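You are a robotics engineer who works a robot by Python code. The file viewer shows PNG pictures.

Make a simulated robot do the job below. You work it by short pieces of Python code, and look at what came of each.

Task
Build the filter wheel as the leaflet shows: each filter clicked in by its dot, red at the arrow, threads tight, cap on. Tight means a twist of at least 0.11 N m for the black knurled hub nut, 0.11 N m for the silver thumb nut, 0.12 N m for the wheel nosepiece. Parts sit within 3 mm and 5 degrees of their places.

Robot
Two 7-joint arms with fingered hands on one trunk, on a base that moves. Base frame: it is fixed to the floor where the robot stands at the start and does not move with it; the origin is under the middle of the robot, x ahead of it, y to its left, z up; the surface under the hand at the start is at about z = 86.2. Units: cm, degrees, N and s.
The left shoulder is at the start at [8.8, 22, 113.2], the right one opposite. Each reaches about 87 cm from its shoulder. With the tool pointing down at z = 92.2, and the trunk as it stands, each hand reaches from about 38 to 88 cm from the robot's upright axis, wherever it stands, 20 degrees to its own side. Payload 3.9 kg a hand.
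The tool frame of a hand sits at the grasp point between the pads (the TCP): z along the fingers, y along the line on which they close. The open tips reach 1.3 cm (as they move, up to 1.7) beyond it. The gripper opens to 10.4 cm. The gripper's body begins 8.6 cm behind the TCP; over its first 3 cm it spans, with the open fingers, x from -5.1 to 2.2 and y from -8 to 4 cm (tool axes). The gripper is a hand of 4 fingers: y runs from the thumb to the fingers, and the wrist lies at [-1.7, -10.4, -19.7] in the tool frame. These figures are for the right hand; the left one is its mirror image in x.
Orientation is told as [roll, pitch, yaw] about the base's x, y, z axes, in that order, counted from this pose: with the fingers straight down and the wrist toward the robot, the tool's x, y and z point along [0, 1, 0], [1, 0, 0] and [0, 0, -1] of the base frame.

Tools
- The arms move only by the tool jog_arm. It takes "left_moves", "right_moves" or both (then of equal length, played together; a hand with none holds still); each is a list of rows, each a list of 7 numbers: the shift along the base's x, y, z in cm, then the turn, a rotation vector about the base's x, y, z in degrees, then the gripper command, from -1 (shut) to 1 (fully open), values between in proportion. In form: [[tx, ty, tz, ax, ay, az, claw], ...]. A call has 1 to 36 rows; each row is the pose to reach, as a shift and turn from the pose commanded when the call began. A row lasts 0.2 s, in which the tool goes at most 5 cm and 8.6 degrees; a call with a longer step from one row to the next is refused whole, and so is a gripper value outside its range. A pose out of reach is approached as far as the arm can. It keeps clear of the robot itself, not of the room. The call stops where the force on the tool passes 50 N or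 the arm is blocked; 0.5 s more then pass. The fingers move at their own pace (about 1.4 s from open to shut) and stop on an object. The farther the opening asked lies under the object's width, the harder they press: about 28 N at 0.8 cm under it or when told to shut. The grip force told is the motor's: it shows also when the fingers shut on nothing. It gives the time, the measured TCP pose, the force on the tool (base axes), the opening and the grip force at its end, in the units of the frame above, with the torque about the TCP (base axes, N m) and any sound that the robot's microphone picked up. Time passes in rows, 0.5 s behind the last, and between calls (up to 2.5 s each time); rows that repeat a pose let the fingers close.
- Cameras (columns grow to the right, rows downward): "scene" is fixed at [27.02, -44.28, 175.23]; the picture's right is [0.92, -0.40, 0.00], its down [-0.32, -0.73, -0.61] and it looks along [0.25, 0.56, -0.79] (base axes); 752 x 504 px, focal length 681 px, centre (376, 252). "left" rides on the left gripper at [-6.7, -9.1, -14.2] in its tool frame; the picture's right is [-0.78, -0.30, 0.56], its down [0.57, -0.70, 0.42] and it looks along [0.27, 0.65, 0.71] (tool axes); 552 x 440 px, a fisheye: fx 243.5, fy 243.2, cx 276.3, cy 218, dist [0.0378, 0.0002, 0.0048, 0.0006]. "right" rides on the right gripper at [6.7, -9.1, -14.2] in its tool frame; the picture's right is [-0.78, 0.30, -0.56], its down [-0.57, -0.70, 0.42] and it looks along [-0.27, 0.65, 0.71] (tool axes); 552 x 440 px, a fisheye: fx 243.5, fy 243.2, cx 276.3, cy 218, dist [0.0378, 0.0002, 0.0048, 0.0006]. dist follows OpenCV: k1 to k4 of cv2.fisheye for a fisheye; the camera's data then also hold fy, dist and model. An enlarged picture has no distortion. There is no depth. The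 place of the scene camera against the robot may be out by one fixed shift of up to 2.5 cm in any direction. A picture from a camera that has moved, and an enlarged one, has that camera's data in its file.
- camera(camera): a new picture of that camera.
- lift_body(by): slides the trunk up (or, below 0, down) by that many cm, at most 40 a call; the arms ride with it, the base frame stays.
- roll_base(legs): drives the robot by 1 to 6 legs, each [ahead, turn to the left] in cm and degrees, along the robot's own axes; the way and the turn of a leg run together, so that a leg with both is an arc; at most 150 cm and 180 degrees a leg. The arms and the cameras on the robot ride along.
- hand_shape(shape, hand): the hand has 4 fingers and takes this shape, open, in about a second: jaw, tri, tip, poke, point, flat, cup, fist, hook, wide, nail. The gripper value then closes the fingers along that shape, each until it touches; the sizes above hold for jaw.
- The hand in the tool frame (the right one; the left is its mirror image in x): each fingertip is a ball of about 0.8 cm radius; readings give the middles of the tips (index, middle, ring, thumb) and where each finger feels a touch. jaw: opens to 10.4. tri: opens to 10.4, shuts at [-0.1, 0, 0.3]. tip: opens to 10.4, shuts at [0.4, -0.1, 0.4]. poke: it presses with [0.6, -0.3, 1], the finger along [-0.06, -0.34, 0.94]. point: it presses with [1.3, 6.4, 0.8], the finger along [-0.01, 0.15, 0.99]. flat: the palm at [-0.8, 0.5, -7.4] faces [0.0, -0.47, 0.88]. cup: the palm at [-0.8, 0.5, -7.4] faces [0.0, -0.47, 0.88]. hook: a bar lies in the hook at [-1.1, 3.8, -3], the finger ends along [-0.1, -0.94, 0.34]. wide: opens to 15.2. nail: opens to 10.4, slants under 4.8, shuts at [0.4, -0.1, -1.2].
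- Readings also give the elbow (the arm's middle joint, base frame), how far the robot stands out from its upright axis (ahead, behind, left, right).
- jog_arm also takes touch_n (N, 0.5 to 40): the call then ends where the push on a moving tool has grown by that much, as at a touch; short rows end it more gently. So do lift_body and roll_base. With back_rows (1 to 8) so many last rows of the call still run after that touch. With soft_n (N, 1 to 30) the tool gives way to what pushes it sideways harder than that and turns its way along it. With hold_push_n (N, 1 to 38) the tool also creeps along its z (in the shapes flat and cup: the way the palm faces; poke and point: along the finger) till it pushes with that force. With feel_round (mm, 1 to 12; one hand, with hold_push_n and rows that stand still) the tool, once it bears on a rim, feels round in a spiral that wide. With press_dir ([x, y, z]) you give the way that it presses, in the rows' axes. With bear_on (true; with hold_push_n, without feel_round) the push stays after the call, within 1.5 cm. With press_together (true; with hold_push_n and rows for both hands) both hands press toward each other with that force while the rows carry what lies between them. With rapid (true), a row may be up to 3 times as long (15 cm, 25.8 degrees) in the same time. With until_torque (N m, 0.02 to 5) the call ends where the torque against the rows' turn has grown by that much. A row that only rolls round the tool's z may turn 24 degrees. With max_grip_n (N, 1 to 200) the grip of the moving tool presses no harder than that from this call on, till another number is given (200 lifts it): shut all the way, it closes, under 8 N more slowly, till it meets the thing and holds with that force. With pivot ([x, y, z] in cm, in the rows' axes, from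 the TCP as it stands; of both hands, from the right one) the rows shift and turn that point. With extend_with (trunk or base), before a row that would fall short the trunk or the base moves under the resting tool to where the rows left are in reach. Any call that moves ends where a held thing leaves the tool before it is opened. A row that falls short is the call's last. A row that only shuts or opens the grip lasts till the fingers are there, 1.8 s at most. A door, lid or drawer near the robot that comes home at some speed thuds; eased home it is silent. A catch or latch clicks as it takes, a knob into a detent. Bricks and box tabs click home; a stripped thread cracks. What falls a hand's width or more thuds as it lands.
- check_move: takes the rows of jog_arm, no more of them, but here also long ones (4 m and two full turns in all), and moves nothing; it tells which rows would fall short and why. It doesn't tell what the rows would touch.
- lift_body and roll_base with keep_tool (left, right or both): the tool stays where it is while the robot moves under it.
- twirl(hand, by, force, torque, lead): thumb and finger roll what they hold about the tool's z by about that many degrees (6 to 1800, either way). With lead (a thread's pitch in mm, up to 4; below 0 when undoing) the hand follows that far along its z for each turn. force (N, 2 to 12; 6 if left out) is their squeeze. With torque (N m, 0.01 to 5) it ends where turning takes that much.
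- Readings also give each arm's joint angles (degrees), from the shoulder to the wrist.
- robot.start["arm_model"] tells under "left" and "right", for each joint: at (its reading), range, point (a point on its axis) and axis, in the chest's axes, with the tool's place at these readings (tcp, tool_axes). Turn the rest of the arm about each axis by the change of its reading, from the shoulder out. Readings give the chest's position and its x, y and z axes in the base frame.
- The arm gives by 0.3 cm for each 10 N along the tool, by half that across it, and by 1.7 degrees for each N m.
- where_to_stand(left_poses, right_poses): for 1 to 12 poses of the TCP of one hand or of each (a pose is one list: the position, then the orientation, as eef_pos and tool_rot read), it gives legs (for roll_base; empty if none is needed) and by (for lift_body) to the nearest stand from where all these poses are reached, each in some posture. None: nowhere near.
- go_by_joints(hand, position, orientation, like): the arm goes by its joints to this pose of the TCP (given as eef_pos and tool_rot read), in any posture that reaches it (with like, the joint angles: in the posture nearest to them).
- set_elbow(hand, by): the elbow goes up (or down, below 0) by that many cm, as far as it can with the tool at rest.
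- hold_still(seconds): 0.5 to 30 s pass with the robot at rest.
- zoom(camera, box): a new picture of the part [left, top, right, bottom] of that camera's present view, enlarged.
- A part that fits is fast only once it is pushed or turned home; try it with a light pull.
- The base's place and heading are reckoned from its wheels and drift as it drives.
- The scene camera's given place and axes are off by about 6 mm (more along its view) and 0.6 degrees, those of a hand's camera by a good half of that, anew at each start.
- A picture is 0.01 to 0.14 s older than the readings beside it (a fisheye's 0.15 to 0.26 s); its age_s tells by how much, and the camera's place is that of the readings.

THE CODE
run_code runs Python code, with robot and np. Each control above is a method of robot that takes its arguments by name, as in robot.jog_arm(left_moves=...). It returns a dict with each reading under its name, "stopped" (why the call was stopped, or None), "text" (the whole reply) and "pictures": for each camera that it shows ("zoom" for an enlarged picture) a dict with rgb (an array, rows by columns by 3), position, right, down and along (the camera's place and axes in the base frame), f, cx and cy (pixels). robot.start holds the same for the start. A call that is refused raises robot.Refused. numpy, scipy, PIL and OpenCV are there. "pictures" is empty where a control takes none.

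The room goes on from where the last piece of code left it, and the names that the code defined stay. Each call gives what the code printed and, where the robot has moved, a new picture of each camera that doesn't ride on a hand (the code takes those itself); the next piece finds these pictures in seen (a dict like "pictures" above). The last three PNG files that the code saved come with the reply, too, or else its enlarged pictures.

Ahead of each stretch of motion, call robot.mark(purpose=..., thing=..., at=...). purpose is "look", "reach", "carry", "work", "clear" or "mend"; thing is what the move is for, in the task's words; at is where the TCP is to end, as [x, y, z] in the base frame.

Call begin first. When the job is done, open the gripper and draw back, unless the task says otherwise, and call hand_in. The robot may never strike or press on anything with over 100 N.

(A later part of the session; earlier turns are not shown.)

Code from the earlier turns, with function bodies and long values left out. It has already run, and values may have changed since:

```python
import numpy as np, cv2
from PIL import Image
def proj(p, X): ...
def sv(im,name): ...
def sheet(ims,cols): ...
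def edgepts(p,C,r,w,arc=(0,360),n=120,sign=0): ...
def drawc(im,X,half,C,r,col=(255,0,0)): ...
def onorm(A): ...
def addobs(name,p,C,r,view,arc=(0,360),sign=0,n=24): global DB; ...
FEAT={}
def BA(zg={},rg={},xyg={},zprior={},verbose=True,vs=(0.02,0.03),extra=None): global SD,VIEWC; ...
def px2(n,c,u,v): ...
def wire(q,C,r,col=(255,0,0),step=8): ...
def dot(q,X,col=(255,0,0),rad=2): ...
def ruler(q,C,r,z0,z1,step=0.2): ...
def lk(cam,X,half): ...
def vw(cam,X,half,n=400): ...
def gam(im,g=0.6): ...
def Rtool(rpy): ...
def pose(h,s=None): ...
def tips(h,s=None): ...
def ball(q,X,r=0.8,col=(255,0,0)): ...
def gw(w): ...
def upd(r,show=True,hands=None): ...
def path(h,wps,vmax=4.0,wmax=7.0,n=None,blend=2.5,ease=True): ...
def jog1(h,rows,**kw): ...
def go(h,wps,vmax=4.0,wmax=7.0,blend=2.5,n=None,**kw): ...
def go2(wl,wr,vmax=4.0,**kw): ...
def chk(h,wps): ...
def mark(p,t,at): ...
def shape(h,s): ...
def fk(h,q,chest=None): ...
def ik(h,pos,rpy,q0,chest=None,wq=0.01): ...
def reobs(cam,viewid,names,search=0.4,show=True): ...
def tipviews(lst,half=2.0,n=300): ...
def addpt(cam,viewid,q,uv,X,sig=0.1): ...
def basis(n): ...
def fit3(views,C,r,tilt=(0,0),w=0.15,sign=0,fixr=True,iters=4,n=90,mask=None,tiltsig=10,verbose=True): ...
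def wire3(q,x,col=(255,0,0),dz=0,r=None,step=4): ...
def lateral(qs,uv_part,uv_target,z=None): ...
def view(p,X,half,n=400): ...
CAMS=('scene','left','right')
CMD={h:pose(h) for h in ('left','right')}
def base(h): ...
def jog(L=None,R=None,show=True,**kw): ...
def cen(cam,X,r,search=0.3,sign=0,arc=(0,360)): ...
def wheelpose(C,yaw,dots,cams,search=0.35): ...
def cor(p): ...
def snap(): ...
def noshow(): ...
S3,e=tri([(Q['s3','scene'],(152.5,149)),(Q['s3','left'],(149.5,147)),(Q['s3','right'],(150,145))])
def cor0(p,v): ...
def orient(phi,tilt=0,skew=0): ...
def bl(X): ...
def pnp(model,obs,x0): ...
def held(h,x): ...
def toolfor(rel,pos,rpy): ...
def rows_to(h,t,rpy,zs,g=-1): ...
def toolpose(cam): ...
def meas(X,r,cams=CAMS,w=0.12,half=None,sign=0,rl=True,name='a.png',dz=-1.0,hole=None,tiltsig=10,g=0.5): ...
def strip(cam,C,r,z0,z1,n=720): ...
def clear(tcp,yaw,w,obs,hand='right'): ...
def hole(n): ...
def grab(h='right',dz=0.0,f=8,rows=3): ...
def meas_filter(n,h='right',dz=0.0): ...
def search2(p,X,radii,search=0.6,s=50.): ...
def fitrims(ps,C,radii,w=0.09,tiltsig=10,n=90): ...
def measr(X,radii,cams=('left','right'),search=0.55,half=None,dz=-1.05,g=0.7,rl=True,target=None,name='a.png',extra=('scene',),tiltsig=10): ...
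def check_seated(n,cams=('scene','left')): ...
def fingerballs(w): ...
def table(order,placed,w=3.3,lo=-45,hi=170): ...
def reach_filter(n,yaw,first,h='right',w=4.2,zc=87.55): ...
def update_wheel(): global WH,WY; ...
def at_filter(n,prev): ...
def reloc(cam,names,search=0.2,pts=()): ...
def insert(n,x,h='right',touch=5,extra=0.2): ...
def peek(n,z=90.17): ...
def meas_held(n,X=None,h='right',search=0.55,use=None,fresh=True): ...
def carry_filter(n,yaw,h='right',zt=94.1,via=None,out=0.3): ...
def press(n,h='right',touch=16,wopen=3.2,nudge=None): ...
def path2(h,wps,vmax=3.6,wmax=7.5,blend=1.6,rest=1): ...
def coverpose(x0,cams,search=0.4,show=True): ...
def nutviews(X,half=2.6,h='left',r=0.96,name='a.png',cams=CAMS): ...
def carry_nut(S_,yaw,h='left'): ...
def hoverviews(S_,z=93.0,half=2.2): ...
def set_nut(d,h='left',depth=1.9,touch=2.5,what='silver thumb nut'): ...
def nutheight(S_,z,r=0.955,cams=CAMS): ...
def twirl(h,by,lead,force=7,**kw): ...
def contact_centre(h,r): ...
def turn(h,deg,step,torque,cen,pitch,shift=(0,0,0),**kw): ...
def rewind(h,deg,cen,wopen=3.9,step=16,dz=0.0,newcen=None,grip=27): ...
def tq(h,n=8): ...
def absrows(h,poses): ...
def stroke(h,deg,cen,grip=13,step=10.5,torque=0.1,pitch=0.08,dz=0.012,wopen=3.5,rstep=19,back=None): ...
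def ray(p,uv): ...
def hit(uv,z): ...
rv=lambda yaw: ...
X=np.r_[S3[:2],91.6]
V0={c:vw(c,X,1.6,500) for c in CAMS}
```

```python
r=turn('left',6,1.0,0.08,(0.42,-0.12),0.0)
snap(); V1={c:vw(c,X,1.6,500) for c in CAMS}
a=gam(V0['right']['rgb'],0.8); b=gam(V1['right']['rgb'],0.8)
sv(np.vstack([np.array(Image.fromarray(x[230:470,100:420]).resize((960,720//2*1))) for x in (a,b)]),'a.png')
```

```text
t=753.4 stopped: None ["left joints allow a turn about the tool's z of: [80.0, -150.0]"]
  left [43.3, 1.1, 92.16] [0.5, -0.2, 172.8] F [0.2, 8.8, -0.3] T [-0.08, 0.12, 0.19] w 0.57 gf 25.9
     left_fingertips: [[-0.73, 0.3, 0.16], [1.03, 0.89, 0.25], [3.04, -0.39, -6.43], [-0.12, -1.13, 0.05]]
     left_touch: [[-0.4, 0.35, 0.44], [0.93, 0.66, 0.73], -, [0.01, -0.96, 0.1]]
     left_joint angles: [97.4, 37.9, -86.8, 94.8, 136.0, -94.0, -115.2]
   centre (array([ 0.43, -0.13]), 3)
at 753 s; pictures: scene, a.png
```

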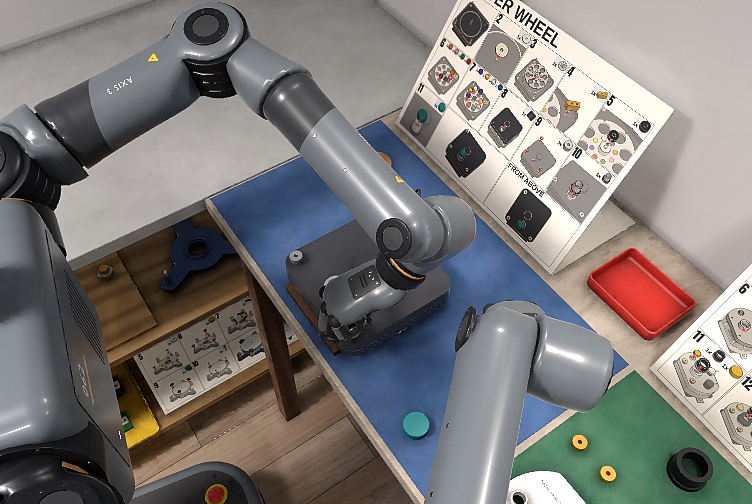

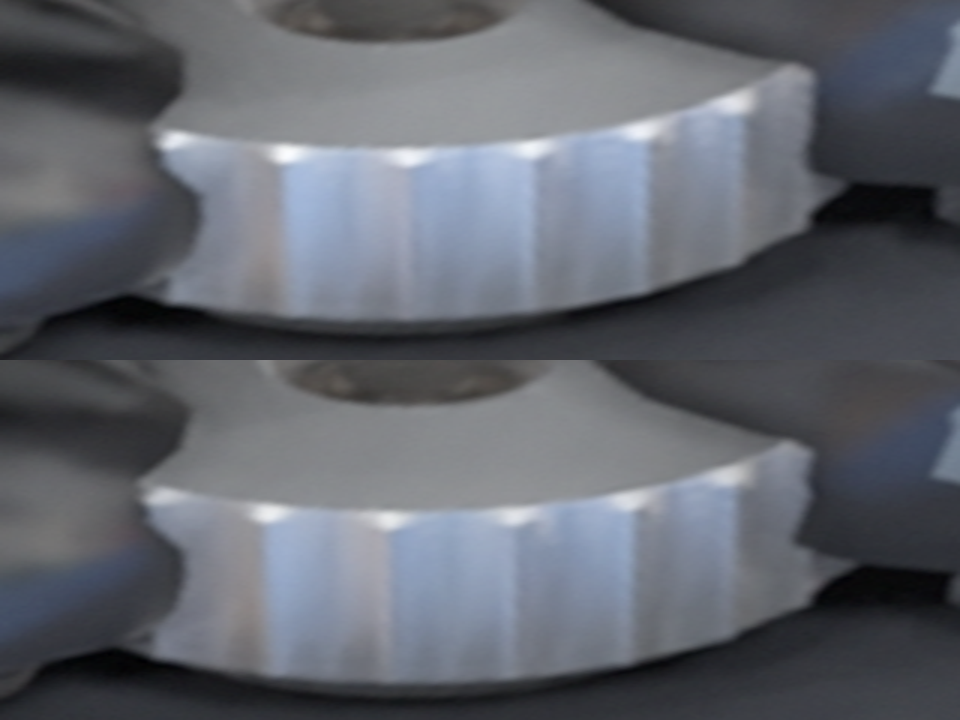

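```python
r=robot.hold_still(seconds=0.5); print(r['left_torque'],r['left_ft_force'])
snap(); print(FEAT['nose'],FEAT['cap'],FEAT.get('cringi'))
ims=[]
for c in ('scene','right'):
    for X_,hf in ((np.r_[FEAT['nose'][:2],88.2],3.6),(np.r_[FEAT['cap'][:2],86.8],3.0)):
        q=vw(c,X_,hf,500); ims.append(gam(q['rgb'],0.75) if q else np.zeros((500,500,3),np.uint8))
sv(sheet(ims,2),'a.png')
z=robot.zoom(camera='scene',box=[405,90,625,250])['pictures']['zoom']['rgb']; sv(np.array(Image.fromarray(z).resize((z.shape[1]*2,z.shape[0]*2),Image.BICUBIC)),'b.png')
```

```text
[-0.07, 0.12, 0.16] [-0.2, 9.8, 0.3]
[ 55.99 -14.81  90.01   1.54] [ 46.49 -13.33  87.23   1.7 ] [43.98  8.76 91.6   1.29]
at 754 s; pictures: scene, a.png, b.png
```

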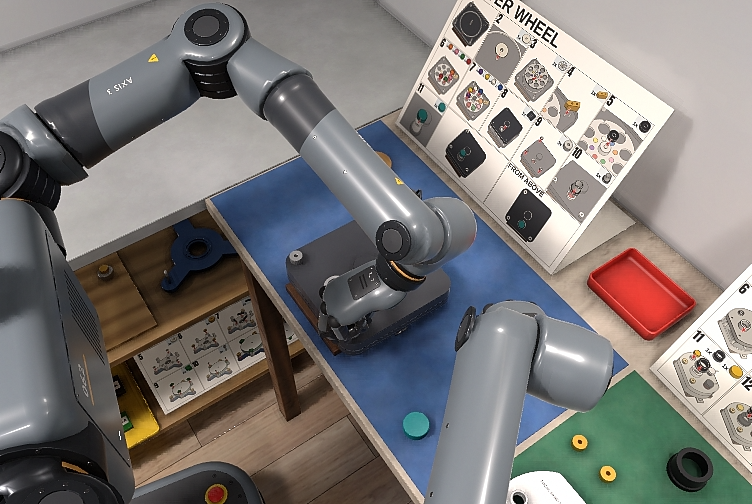

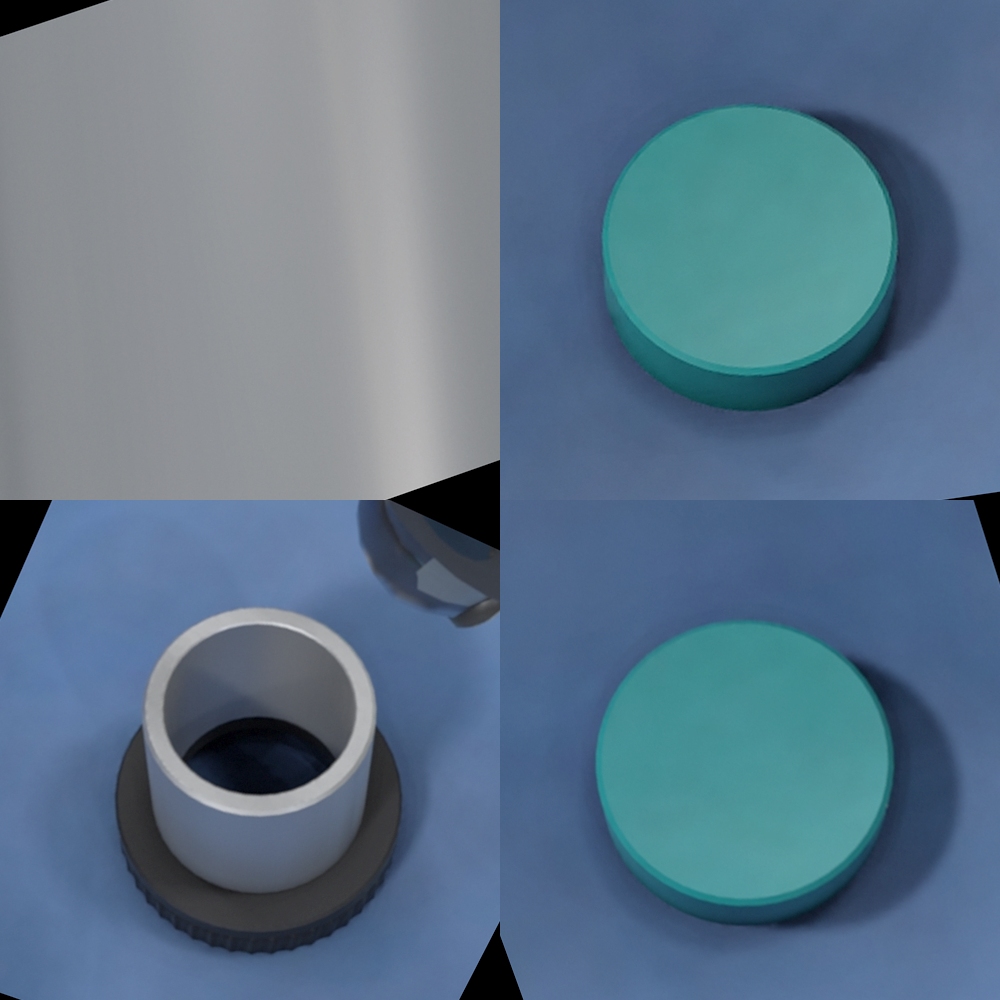

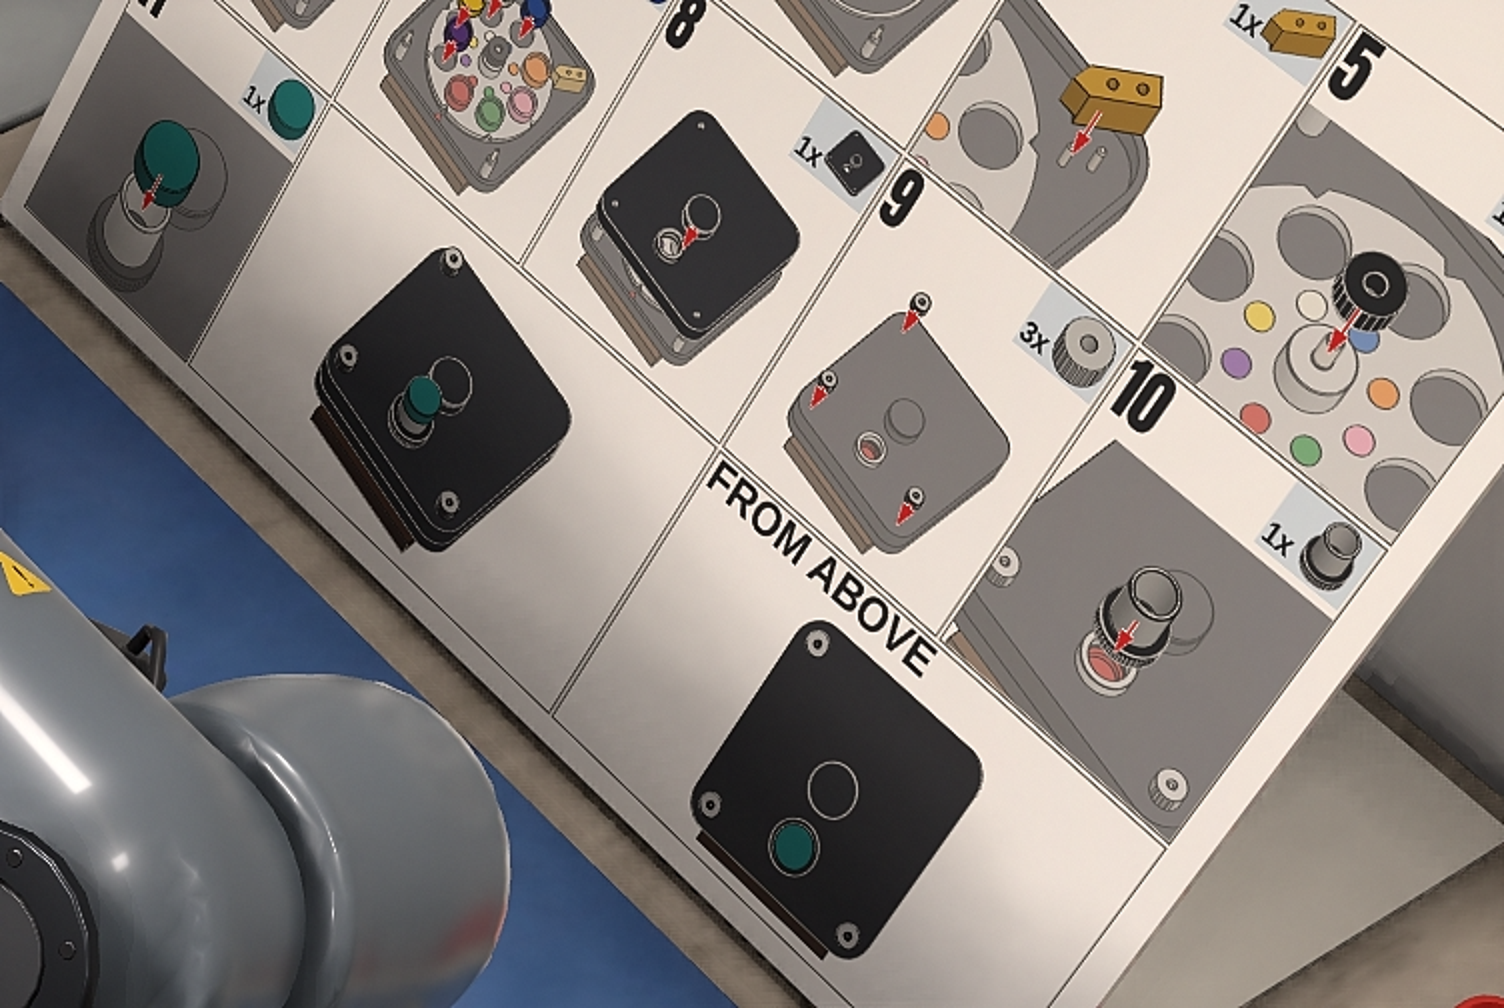

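```python
CMD['left']=(CMD['left'][0],CMD['left'][1]); print(CMD['left'][0],CMD['right'][0])
g=gw(3.9)
mark('clear','silver thumb nut',[44,32,100])
r=jog1('left',[[0,0,0,0,0,0,g]])
CMD['left']=pose('left'); o,R=CMD['left']
L=np.array(path2('left',[(o+[0,0,3.5],[0,0,178],g),(np.r_[44,16,99],[0,0,-135],g),(np.r_[44,32,100],[0,0,-90],g)],vmax=3.2,wmax=8.0,blend=1.5,rest=1)); L[:,6]=g
gR=gw(5.0); tN=np.r_[FEAT['nose'][:2],89.35]-Rtool([0,0,70])@np.array([-0.07,0.05,0])
dN=tN-CMD['right'][0]; n=len(L); s=np.clip((np.arange(1,n+1)-(n-11))/11,0,1); s=s*s*(3-2*s)
Rr=np.array([list(dN*k)+[0,0,0,gR] for k in s])
print(len(L),dN)
print(robot.check_move(left_moves=L.tolist(),right_moves=Rr.tolist())['text'][:200])
mark('reach','wheel nosepiece',tN)
r=jog(L,Rr)
snap(); nutviews(FEAT['nose'][:3],4.0,r=1.54)
```

```text
[43.3   1.1  92.16] [ 55.99 -14.81  98.5 ]
t=756.2 stopped: None ["left joints allow a turn about the tool's z of: [80.0, -120.0]"]
  left [43.37, 1.23, 92.12] [0.1, -0.2, 173.1] F [0.1, 0.7, 3.2] T [0.02, -0.08, 0.01] w 4.0 gf 0.1
     left_mean force: [0.28, 1.74, 0.85]
     left_fingertips: [[-0.85, 2.82, 0.38], [1.16, 2.7, 0.39], [3.02, -0.66, -5.54], [0.02, -2.88, 0.24]]
     left_joint angles: [97.3, 37.9, -86.7, 94.6, 136.0, -94.3, -115.1]
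     off command [ 0.07  0.13 -0.04]
17 [-0.08 -0.02 -9.15]
every row is in reach
left fingertips at the last pose, as now bent (base frame): [[42.9, 28.9, 99.7], [44.9, 28.9, 99.7], [46.9, 32.2, 105.5], [43.9, 34.5, 99.9]]
right fingertips at the last pose, a
t=759.9 stopped: None ["left joints allow a turn about the tool's z of: [130.0, -60.0]", "right joints allow a turn about the tool's z of: [170.0, -160.0]"]
  left [43.95, 31.64, 100.14] [0.1, 0.0, -91.1] F [-0.2, 0.4, 0.9] T [0.03, -0.01, -0.01] w 4.0 gf 0.1
     left_fingertips: [[-0.85, 2.82, 0.38], [1.16, 2.7, 0.39], [3.09, -0.68, -5.46], [0.02, -2.88, 0.24]]
     left_joint angles: [96.2, 107.8, -91.5, 115.5, 142.5, -73.2, -72.3]
  right [55.82, -14.82, 89.39] [-0.1, -0.1, 70.0] F [0.5, 0.4, 0.4] T [-0.01, -0.02, -0.01] w 4.9 gf 0.2
     right_fingertips: [[1.0, 3.25, 0.42], [-1.09, 3.33, 0.4], [-3.05, -0.65, -5.47], [0.0, -3.31, 0.25]]
     right_joint angles: [59.0, 72.5, -59.9, 111.3, 100.8, -51.6, -24.8]
     off command [-0.05 -0.36  0.14]
     off command [-0.08  0.01  0.04]
at 760 s; pictures: scene, a.png
```

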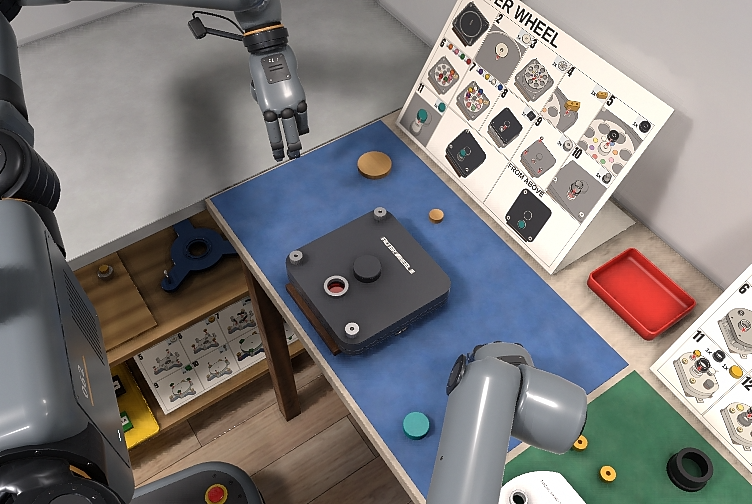

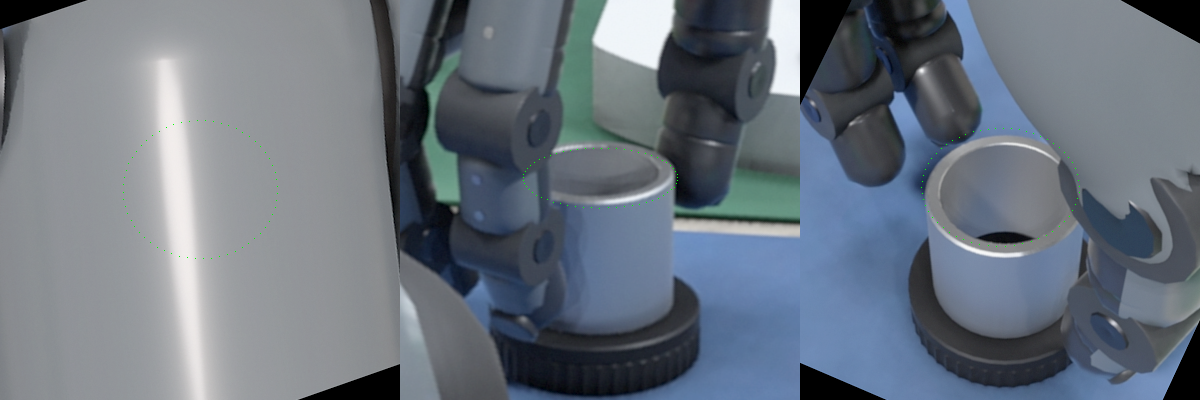

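```python
r=grab('right',0,11,rows=4); cc=contact_centre('right',1.54); print(cc)
snap(); RING=np.array([43.98,8.76,91.55])
ims=[]
for c in ('scene','left'):
    q=vw(c,RING,3.0,500); q['rgb']=gam(q['rgb'],0.8); wire(q,RING,1.8,(255,0,0),6); wire(q,RING,1.28,(0,255,0),6); ims.append(q['rgb'])
for c in ('left','right'):
    q=vw(c,np.r_[FEAT['nose'][:2],88.3],3.6,500); q['rgb']=gam(q['rgb'],0.75); wire(q,FEAT['nose'][:3],1.54,(255,0,0),6); ims.append(q['rgb'])
sv(sheet(ims,2),'a.png')
```

```text
t=762.2 stopped: None ["right joints allow a turn about the tool's z of: [170.0, -160.0]"]
  right [55.83, -14.84, 89.41] [-0.1, -0.1, 70.0] F [0.3, 0.2, 0.4] T [0.02, 0.01, -0.01] w 2.32 gf 10.8
     right_mean force: [-0.07, 0.12, 0.21]
     right_fingertips: [[0.83, 1.81, 0.46], [-1.13, 1.87, 0.4], [-3.03, -0.65, -6.26], [-0.06, -2.25, 0.35]]
     right_touch: [[0.59, 1.39, 0.4], [-0.91, 1.41, 0.38], -, [-0.11, -1.64, 0.33]]
     right_joint angles: [59.0, 72.5, -59.8, 111.2, 100.9, -51.7, -24.8]
     off command [-0.07 -0.01  0.06]
(array([-0.17, -0.01]), 3)
at 762 s; pictures: scene, a.png
```

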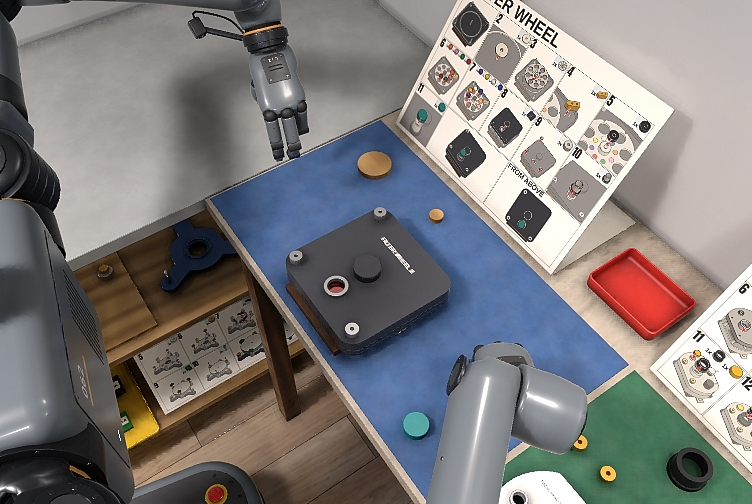

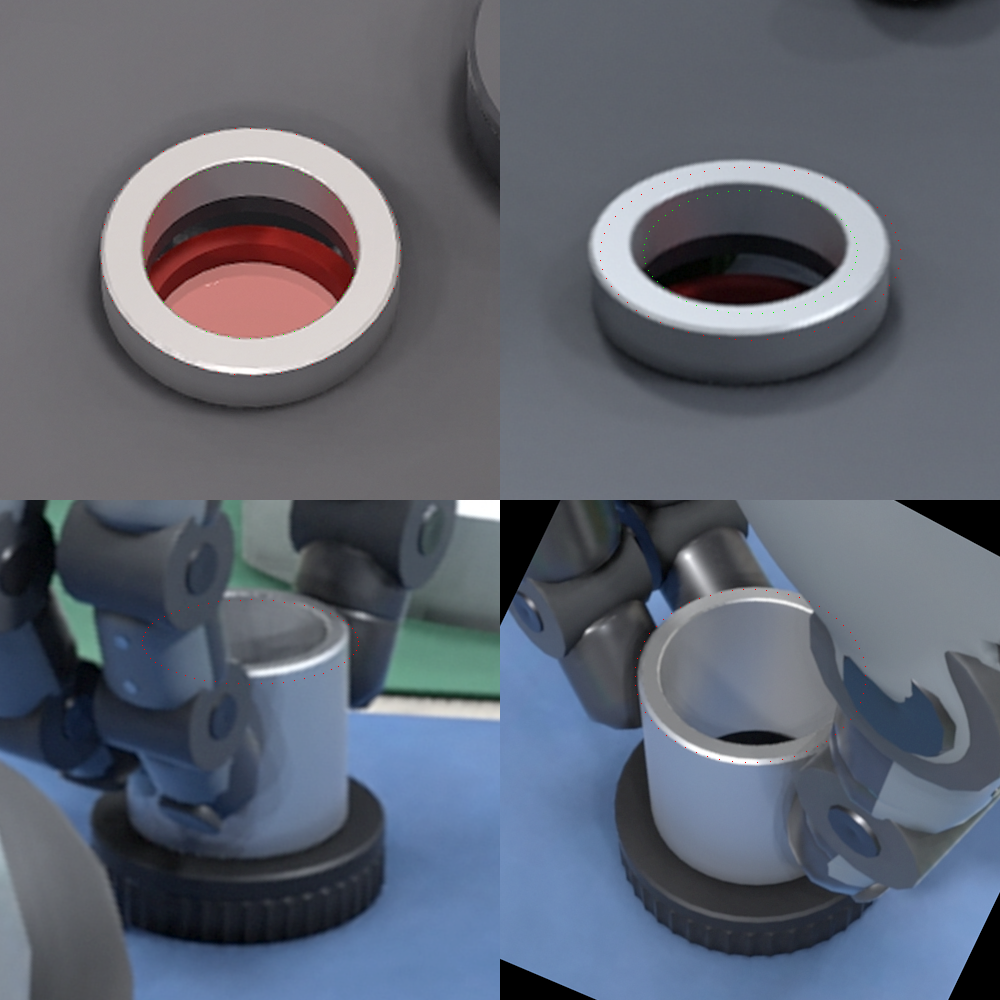

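```python
OFFN=np.array([-0.17,0.0,0]); o,R=CMD['right']
y0=195; rpy=[0,0,y0]; t=np.r_[RING[:2],95.4]-Rtool(rpy)@OFFN
wps=[(o+[0,0,4.0],[0,0,78]),(np.r_[o[:2]*0.72+t[:2]*0.28,97.0],[0,0,112]),(np.r_[o[:2]*0.08+t[:2]*0.92,97.0],[0,0,185]),(t,rpy)]
rows=np.array(path2('right',wps,vmax=3.0,wmax=8.0,blend=1.0,rest=1)); rows[:,6]=-1
print(rows[:,:3]+o)
ext=absrows('right',[(t-[0,0,1],y) for y in range(180,-21,-20)])
rr=robot.check_move(right_moves=rows.tolist()+ext); print(len(rows),rr['text'][:300])
if rr['text'].startswith('every'):
    mark('carry','wheel nosepiece',t-[0,0,0.9])
    r=jog1('right',rows)
    snap(); QS=[vw(c,np.r_[RING[:2],92.9],3.6,600) for c in CAMS]
    sv(sheet([gam(q['rgb'],0.7) for q in QS],3),'a.png'); print(contact_centre('right',1.54))
```

```text
[[ 55.93 -14.83  90.67]
 [ 55.94 -14.76  93.13]
 [ 55.21 -13.33  94.12]
 [ 54.45 -11.82  94.96]
 [ 53.69 -10.32  95.8 ]
 [ 52.93  -8.81  96.64]
 [ 52.13  -7.24  96.94]
 [ 51.32  -5.64  96.94]
 [ 50.51  -4.04  96.94]
 [ 49.69  -2.44  96.94]
 [ 48.88  -0.83  96.94]
 [ 48.07   0.77  96.94]
 [ 47.26   2.37  96.94]
 [ 46.44   3.97  96.94]
 [ 45.63   5.58  96.94]
 [ 44.84   7.14  96.59]
 [ 44.32   8.16  95.71]
 [ 44.17   8.45  95.47]
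 [ 44.11   8.57  95.37]
 [ 44.1    8.6   95.34]]
20 every row is in reach
right fingertips at the last pose, as now bent (base frame): [[46.0, 8.8, 94.1], [45.4, 6.9, 94.1], [42.3, 6.1, 100.7], [41.9, 9.3, 94.2]]
t=766.6 stopped: None ["right joints allow a turn about the tool's z of: [110.0, -70.0]"]
  right [44.08, 8.69, 95.42] [-0.1, 0.1, -164.9] F [0.2, -0.1, -0.2] T [-0.01, 0.01, 0.02] w 2.3 gf 10.6
     right_fingertips: [[0.83, 1.81, 0.46], [-1.13, 1.87, 0.4], [-3.0, -0.42, -6.45], [0.09, -2.17, 0.31]]
     right_touch: [[0.56, 1.32, 0.39], [-0.91, 1.41, 0.43], -, [-0.07, -1.63, 0.25]]
     right_joint angles: [95.3, 18.0, -73.5, 75.5, 128.7, -107.2, -113.4]
     off command [-0.02  0.09  0.08]
(array([-0.24, -0.03]), 3)
at 767 s; pictures: scene, a.png
```

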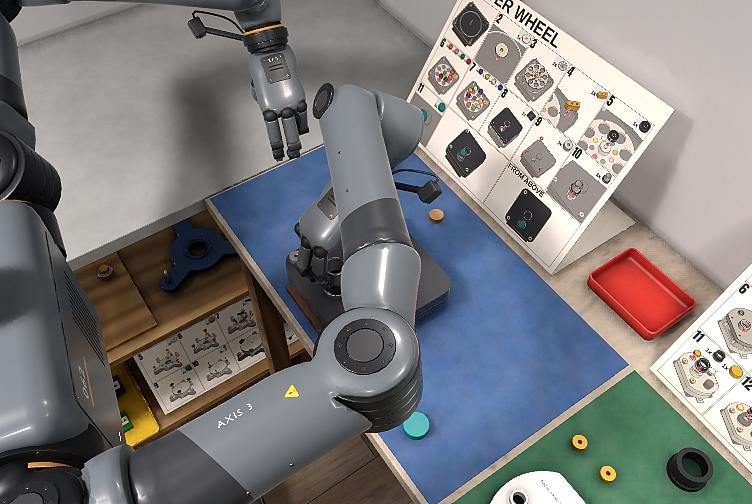

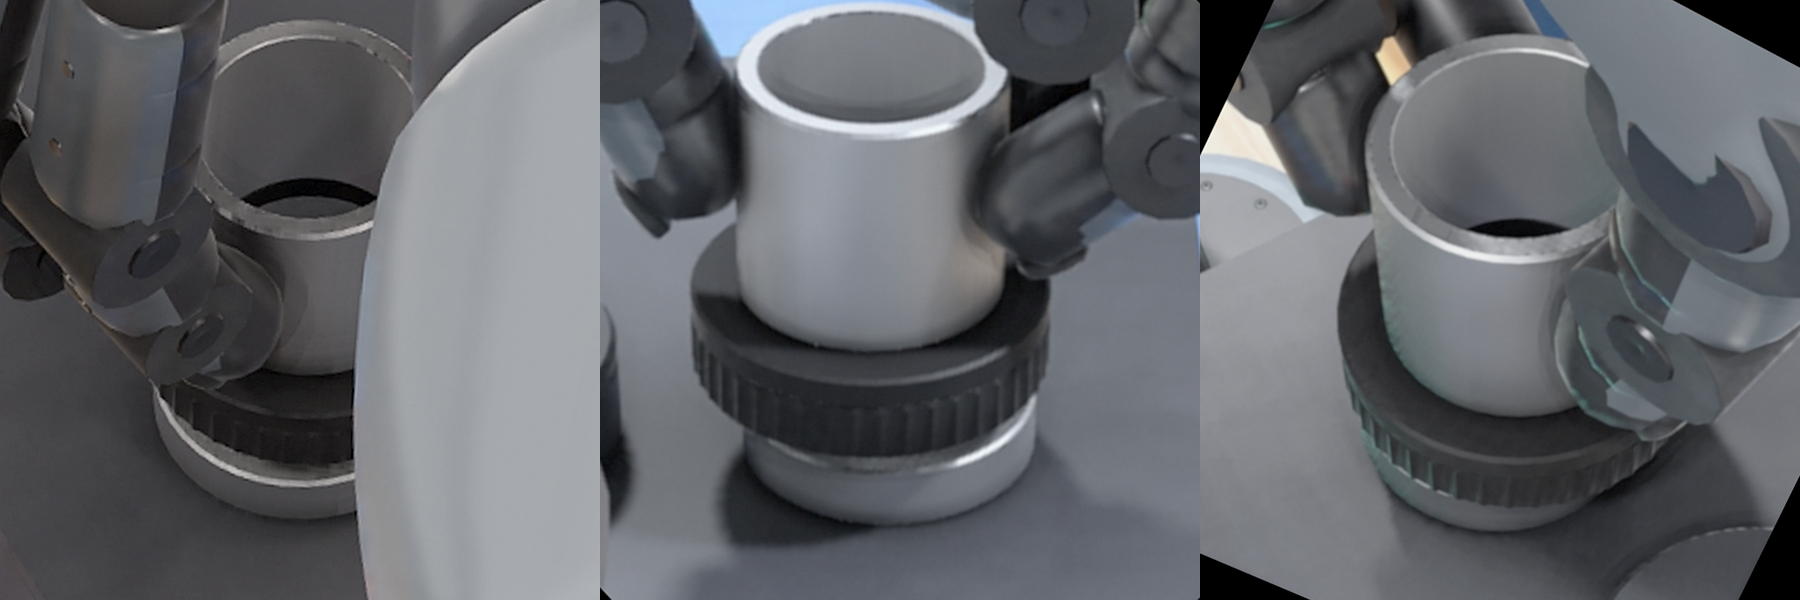

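```python
for q in QS: print(q['position'],q['right'])
def unwrap_fit(q,X,r,arc,search=0.5,zs=(0,)):
    # best centre (horizontal shift along image-right, and along view) of a circle by edge strength over an arc facing the camera
    gimg=cv2.GaussianBlur(cv2.cvtColor(q['rgb'],cv2.COLOR_RGB2GRAY).astype(np.float32),(0,0),1.2)
    gx=cv2.Sobel(gimg,cv2.CV_32F,1,0); gy=cv2.Sobel(gimg,cv2.CV_32F,0,1)
    from scipy.ndimage import map_coordinates as mc
    er=np.array(q['right']); ef=np.cross([0,0,1],er); th=np.radians(np.concatenate([np.arange(a,b,1.5) for a,b in arc]))
    best=(-1,)
    for a in np.arange(-search,search,0.02):
        for b in np.arange(-search,search,0.02):
            C=X+a*er+b*ef; P=C+r*(np.outer(np.cos(th),er)+np.outer(np.sin(th),ef))
            uv=np.array(proj(q,P)); uv=uv if uv.shape[-1]==2 else uv.T
            c=np.array(proj(q,C[None])).ravel(); n=uv-c; n/=np.linalg.norm(n,axis=1)[:,None]
            s=abs(np.mean(np.tanh((mc(gx,uv[:,::-1].T,order=1)*n[:,0]+mc(gy,uv[:,::-1].T,order=1)*n[:,1])/25)))
            if s>best[0]: best=(s,a,b,C)
    return best
ims=[]
spec=[[('top',np.r_[RING[:2],96.0],1.56,[(40,135),(200,295)]),('ringb',np.r_[RING[:2],90.72],1.8,[(200,285)])],
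      [('top',np.r_[RING[:2],96.0],1.56,[(60,190)]),('fl',np.r_[RING[:2],93.1],2.13,[(160,200),(340,380)]),('ringb',np.r_[RING[:2],90.72],1.8,[(195,345)])],
      [('top',np.r_[RING[:2],96.0],1.56,[(70,175)]),('fl',np.r_[RING[:2],93.1],2.13,[(150,200)]),('ringb',np.r_[RING[:2],90.72],1.8,[(195,300)])]]
for q,sp in zip(QS,spec):
    q2=dict(q); q2['rgb']=gam(q['rgb'],0.7)
    res=[(nm,rr_,unwrap_fit(q2,X_,rr_,arc)) for nm,X_,rr_,arc in sp]
    for nm,rr_,b in res: print(nm,'score %.2f right %.2f fwd %.2f'%b[:3]); wire(q2,b[3],rr_,(255,0,0),4)
    ims.append(q2['rgb'])
sv(sheet(ims,3),'a.png')
```

```text
[ 26.65 -44.7  172.93] [ 0.95 -0.31  0.  ]
[ 37.29  41.24 114.93] [-0.98 -0.2   0.  ]
[ 54.85   4.39 108.99] [ 0.37  0.93 -0.  ]
top score 0.52 right 0.06 fwd 0.26
ringb score 0.95 right 0.00 fwd 0.10
top score 0.94 right -0.34 fwd 0.20
fl score 0.85 right -0.38 fwd -0.02
ringb score 0.95 right -0.14 fwd 0.26
top score 0.83 right 0.22 fwd -0.22
fl score 1.00 right 0.20 fwd -0.26
ringb score 0.81 right 0.02 fwd -0.14
at 767 s; pictures: a.png
```

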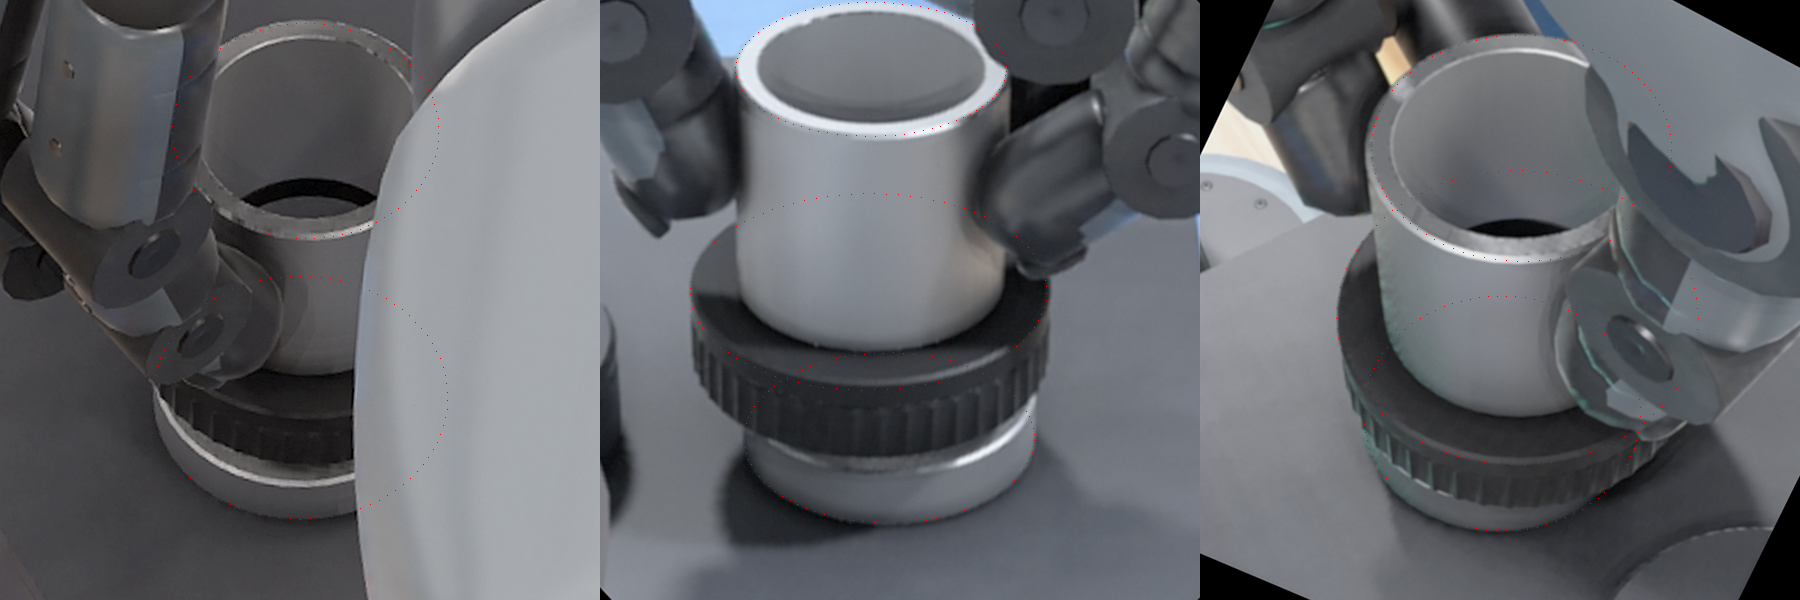

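```python
o,R=pose('right'); mark('carry','wheel nosepiece',o+[-0.2,-0.11,-0.7])
r=jog1('right',[[-0.2,-0.11,-z,0,0,0,-1] for z in (0.03,0.15,0.3,0.42,0.54,0.66,0.78,0.9,1.02,1.14)],touch_n=2.5)
def noseviews(z=92.6,half=3.6):
    global QS
    snap(); QS=[vw(c,np.r_[RING[:2],z],half,600) for c in CAMS]
    sv(sheet([gam(q['rgb'],0.7) if q else np.zeros((600,600,3),np.uint8) for q in QS],3),'a.png'); print(contact_centre('right',1.54))
noseviews()
```

```text
t=768.6 stopped: stopped in row 8 (right hand): the force on the tool changed by as much as was asked; the commanded pose now lies on the row's line, as far along as the tool got ["right joints allow a turn about the tool's z of: [110.0, -70.0]", "stopped in row 8 (right hand): the force on the tool changed by as much as was asked; the commanded pose now lies on the row's line, as far along as the tool got"]
  right [43.97, 8.57, 94.92] [-0.1, 0.1, -164.9] F [0.1, -0.7, 0.2] T [-0.04, 0.0, 0.03] w 2.29 gf 11.7
     right_fingertips: [[0.83, 1.81, 0.46], [-1.13, 1.87, 0.4], [-3.0, -0.42, -6.45], [0.09, -2.17, 0.31]]
     right_touch: [[0.6, 1.31, 0.36], [-0.87, 1.26, 0.39], -, [-0.08, -1.68, 0.36]]
     right_joint angles: [94.6, 18.3, -73.6, 76.5, 128.3, -106.7, -113.2]
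(array([-0.09, -0.1 ]), 3)
at 769 s; pictures: scene, a.png
```

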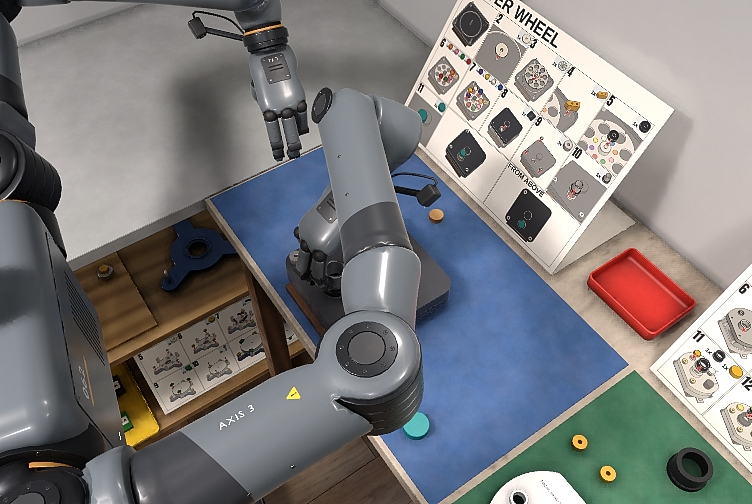

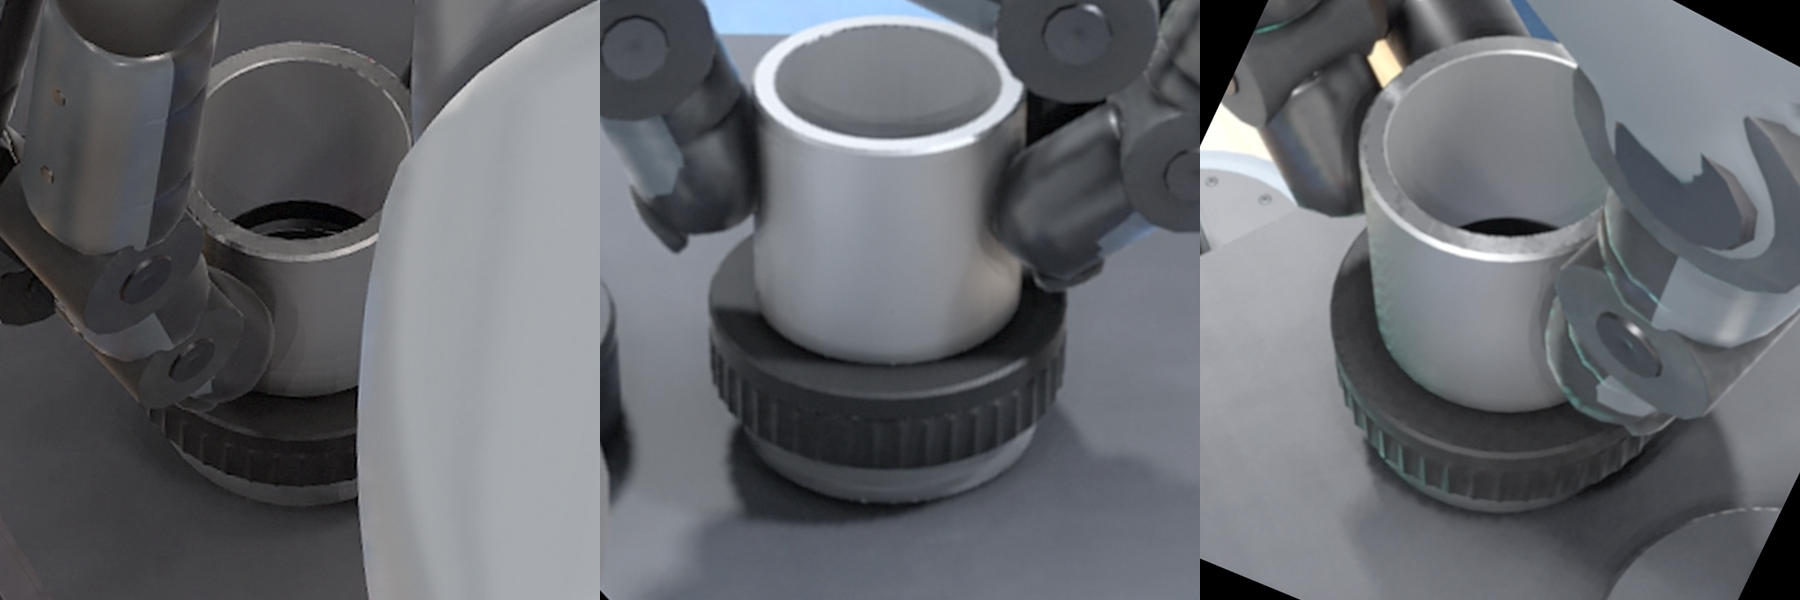

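```python
def noseh(z0=95.45,show=True):
    q=vw('left',np.r_[RING[:2],92.6],3.6,600); q['rgb']=gam(q['rgb'],0.7)
    a=unwrap_fit(q,np.r_[RING[:2],z0-2.9],2.13,[(160,200),(340,380)],0.45)
    t=unwrap_fit(q,np.r_[RING[:2],z0-2.9],1.56,[(215,325)],0.7)
    b=unwrap_fit(q,np.r_[RING[:2],90.72],1.8,[(215,325)],0.45)
    d=np.r_[RING[:2],92]-q['position']; k=-d[2]/np.hypot(*d[:2])
    print('tube foot: score %.2f side %.2f z %.3f | flange side %.2f | ring score %.2f side %.2f fwd %.2f'%(t[0],t[1]-b[1],z0-2.9+(t[2]-b[2])*k,a[1]-b[1],b[0],b[1],b[2]))
    wire(q,t[3],1.56,(255,0,0),4); wire(q,b[3],1.8,(0,255,0),4)
    if show: sv(q['rgb'],'b.png')
    return q
q0=noseh()
mark('work','wheel nosepiece',[44,8.7,94.8])
r=turn('right',180,8.0,0.12,(-0.15,-0.05),0.08,shift=(0,0,-0.08))
noseviews(); q1=noseh(); sv(np.hstack([q0['rgb'],q1['rgb']]),'b.png')
```

```text
tube foot: score 0.99 side -0.01 z 92.571 | flange side -0.04 | ring score 0.98 side -0.13 fwd 0.27
t=773.7 stopped: None ["right joints allow a turn about the tool's z of: [90.0, -50.0]"]
  right [44.03, 8.82, 94.77] [0.2, 0.0, 14.7] F [0.4, 0.2, -0.6] T [-0.01, -0.02, 0.04] w 2.28 gf 10.8
     right_fingertips: [[0.83, 1.81, 0.46], [-1.13, 1.87, 0.4], [-3.0, -0.42, -6.45], [0.09, -2.17, 0.31]]
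     right_touch: [[0.6, 1.27, 0.37], [-0.89, 1.33, 0.4], -, [-0.03, -1.6, 0.28]]
     right_joint angles: [114.4, 42.5, -103.2, 131.6, 59.1, -63.4, 110.3]
   centre (array([-0.12,  0.11]), 3)
(array([-0.19, -0.06]), 3)
tube foot: score 0.98 side 0.01 z 92.405 | flange side 0.04 | ring score 0.70 side -0.15 fwd 0.29
at 774 s; pictures: scene, a.png, b.png
```

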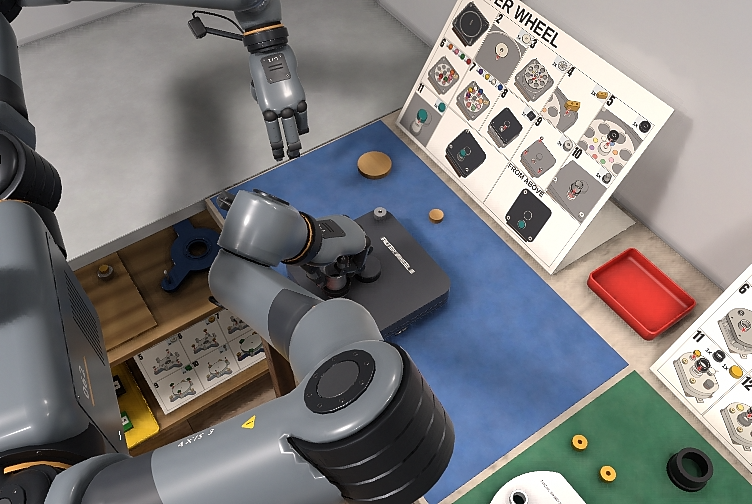

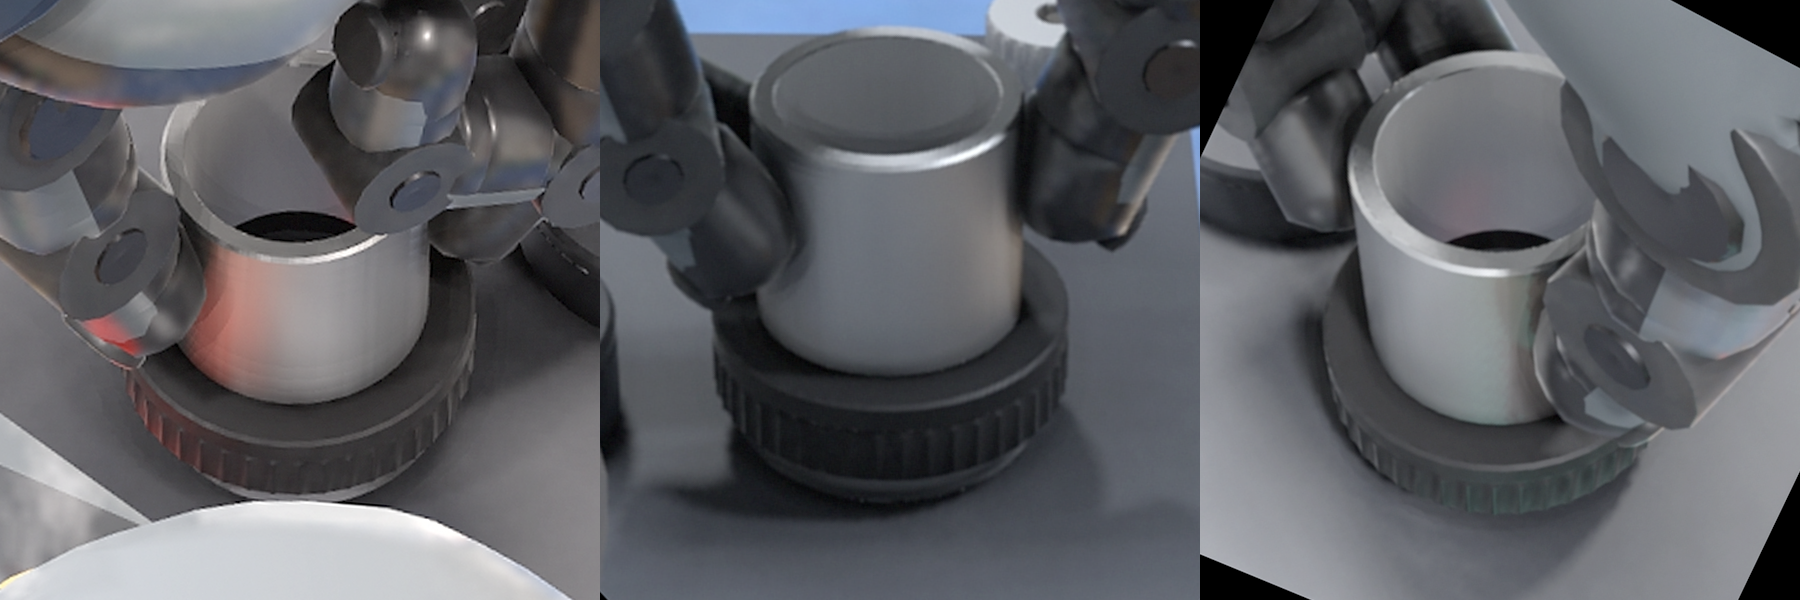

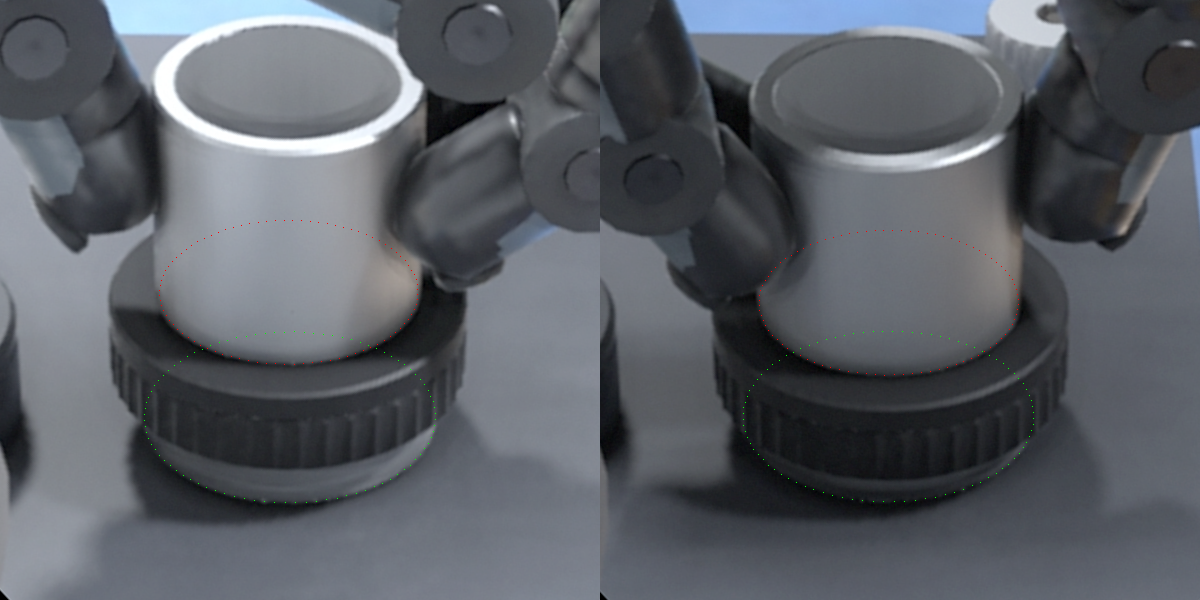

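```python
r=jog1('right',[[0,0,-z,0,0,0,-1] for z in (0.08,0.16,0.24,0.32,0.40,0.48)],touch_n=3.0)
q1=noseh()
```

```text
t=775.7 stopped: stopped in row 6 (right hand): the force on the tool changed by as much as was asked; the commanded pose now lies on the row's line, as far along as the tool got ["right joints allow a turn about the tool's z of: [90.0, -50.0]", "stopped in row 6 (right hand): the force on the tool changed by as much as was asked; the commanded pose now lies on the row's line, as far along as the tool got"]
  right [43.95, 8.83, 94.42] [0.0, 0.1, 14.9] F [1.8, -0.9, 1.1] T [-0.01, -0.02, 0.02] w 2.27 gf 10.8
     right_fingertips: [[0.83, 1.81, 0.46], [-1.13, 1.87, 0.4], [-3.0, -0.42, -6.45], [0.09, -2.17, 0.31]]
     right_touch: [[0.62, 1.23, 0.41], [-0.87, 1.26, 0.4], -, [-0.13, -1.59, 0.32]]
     right_joint angles: [114.0, 42.3, -103.6, 131.4, 58.4, -63.3, 110.3]
tube foot: score 0.98 side 0.19 z 92.419 | flange side 0.18 | ring score 0.76 side -0.31 fwd -0.11
at 776 s; pictures: scene, b.png
```

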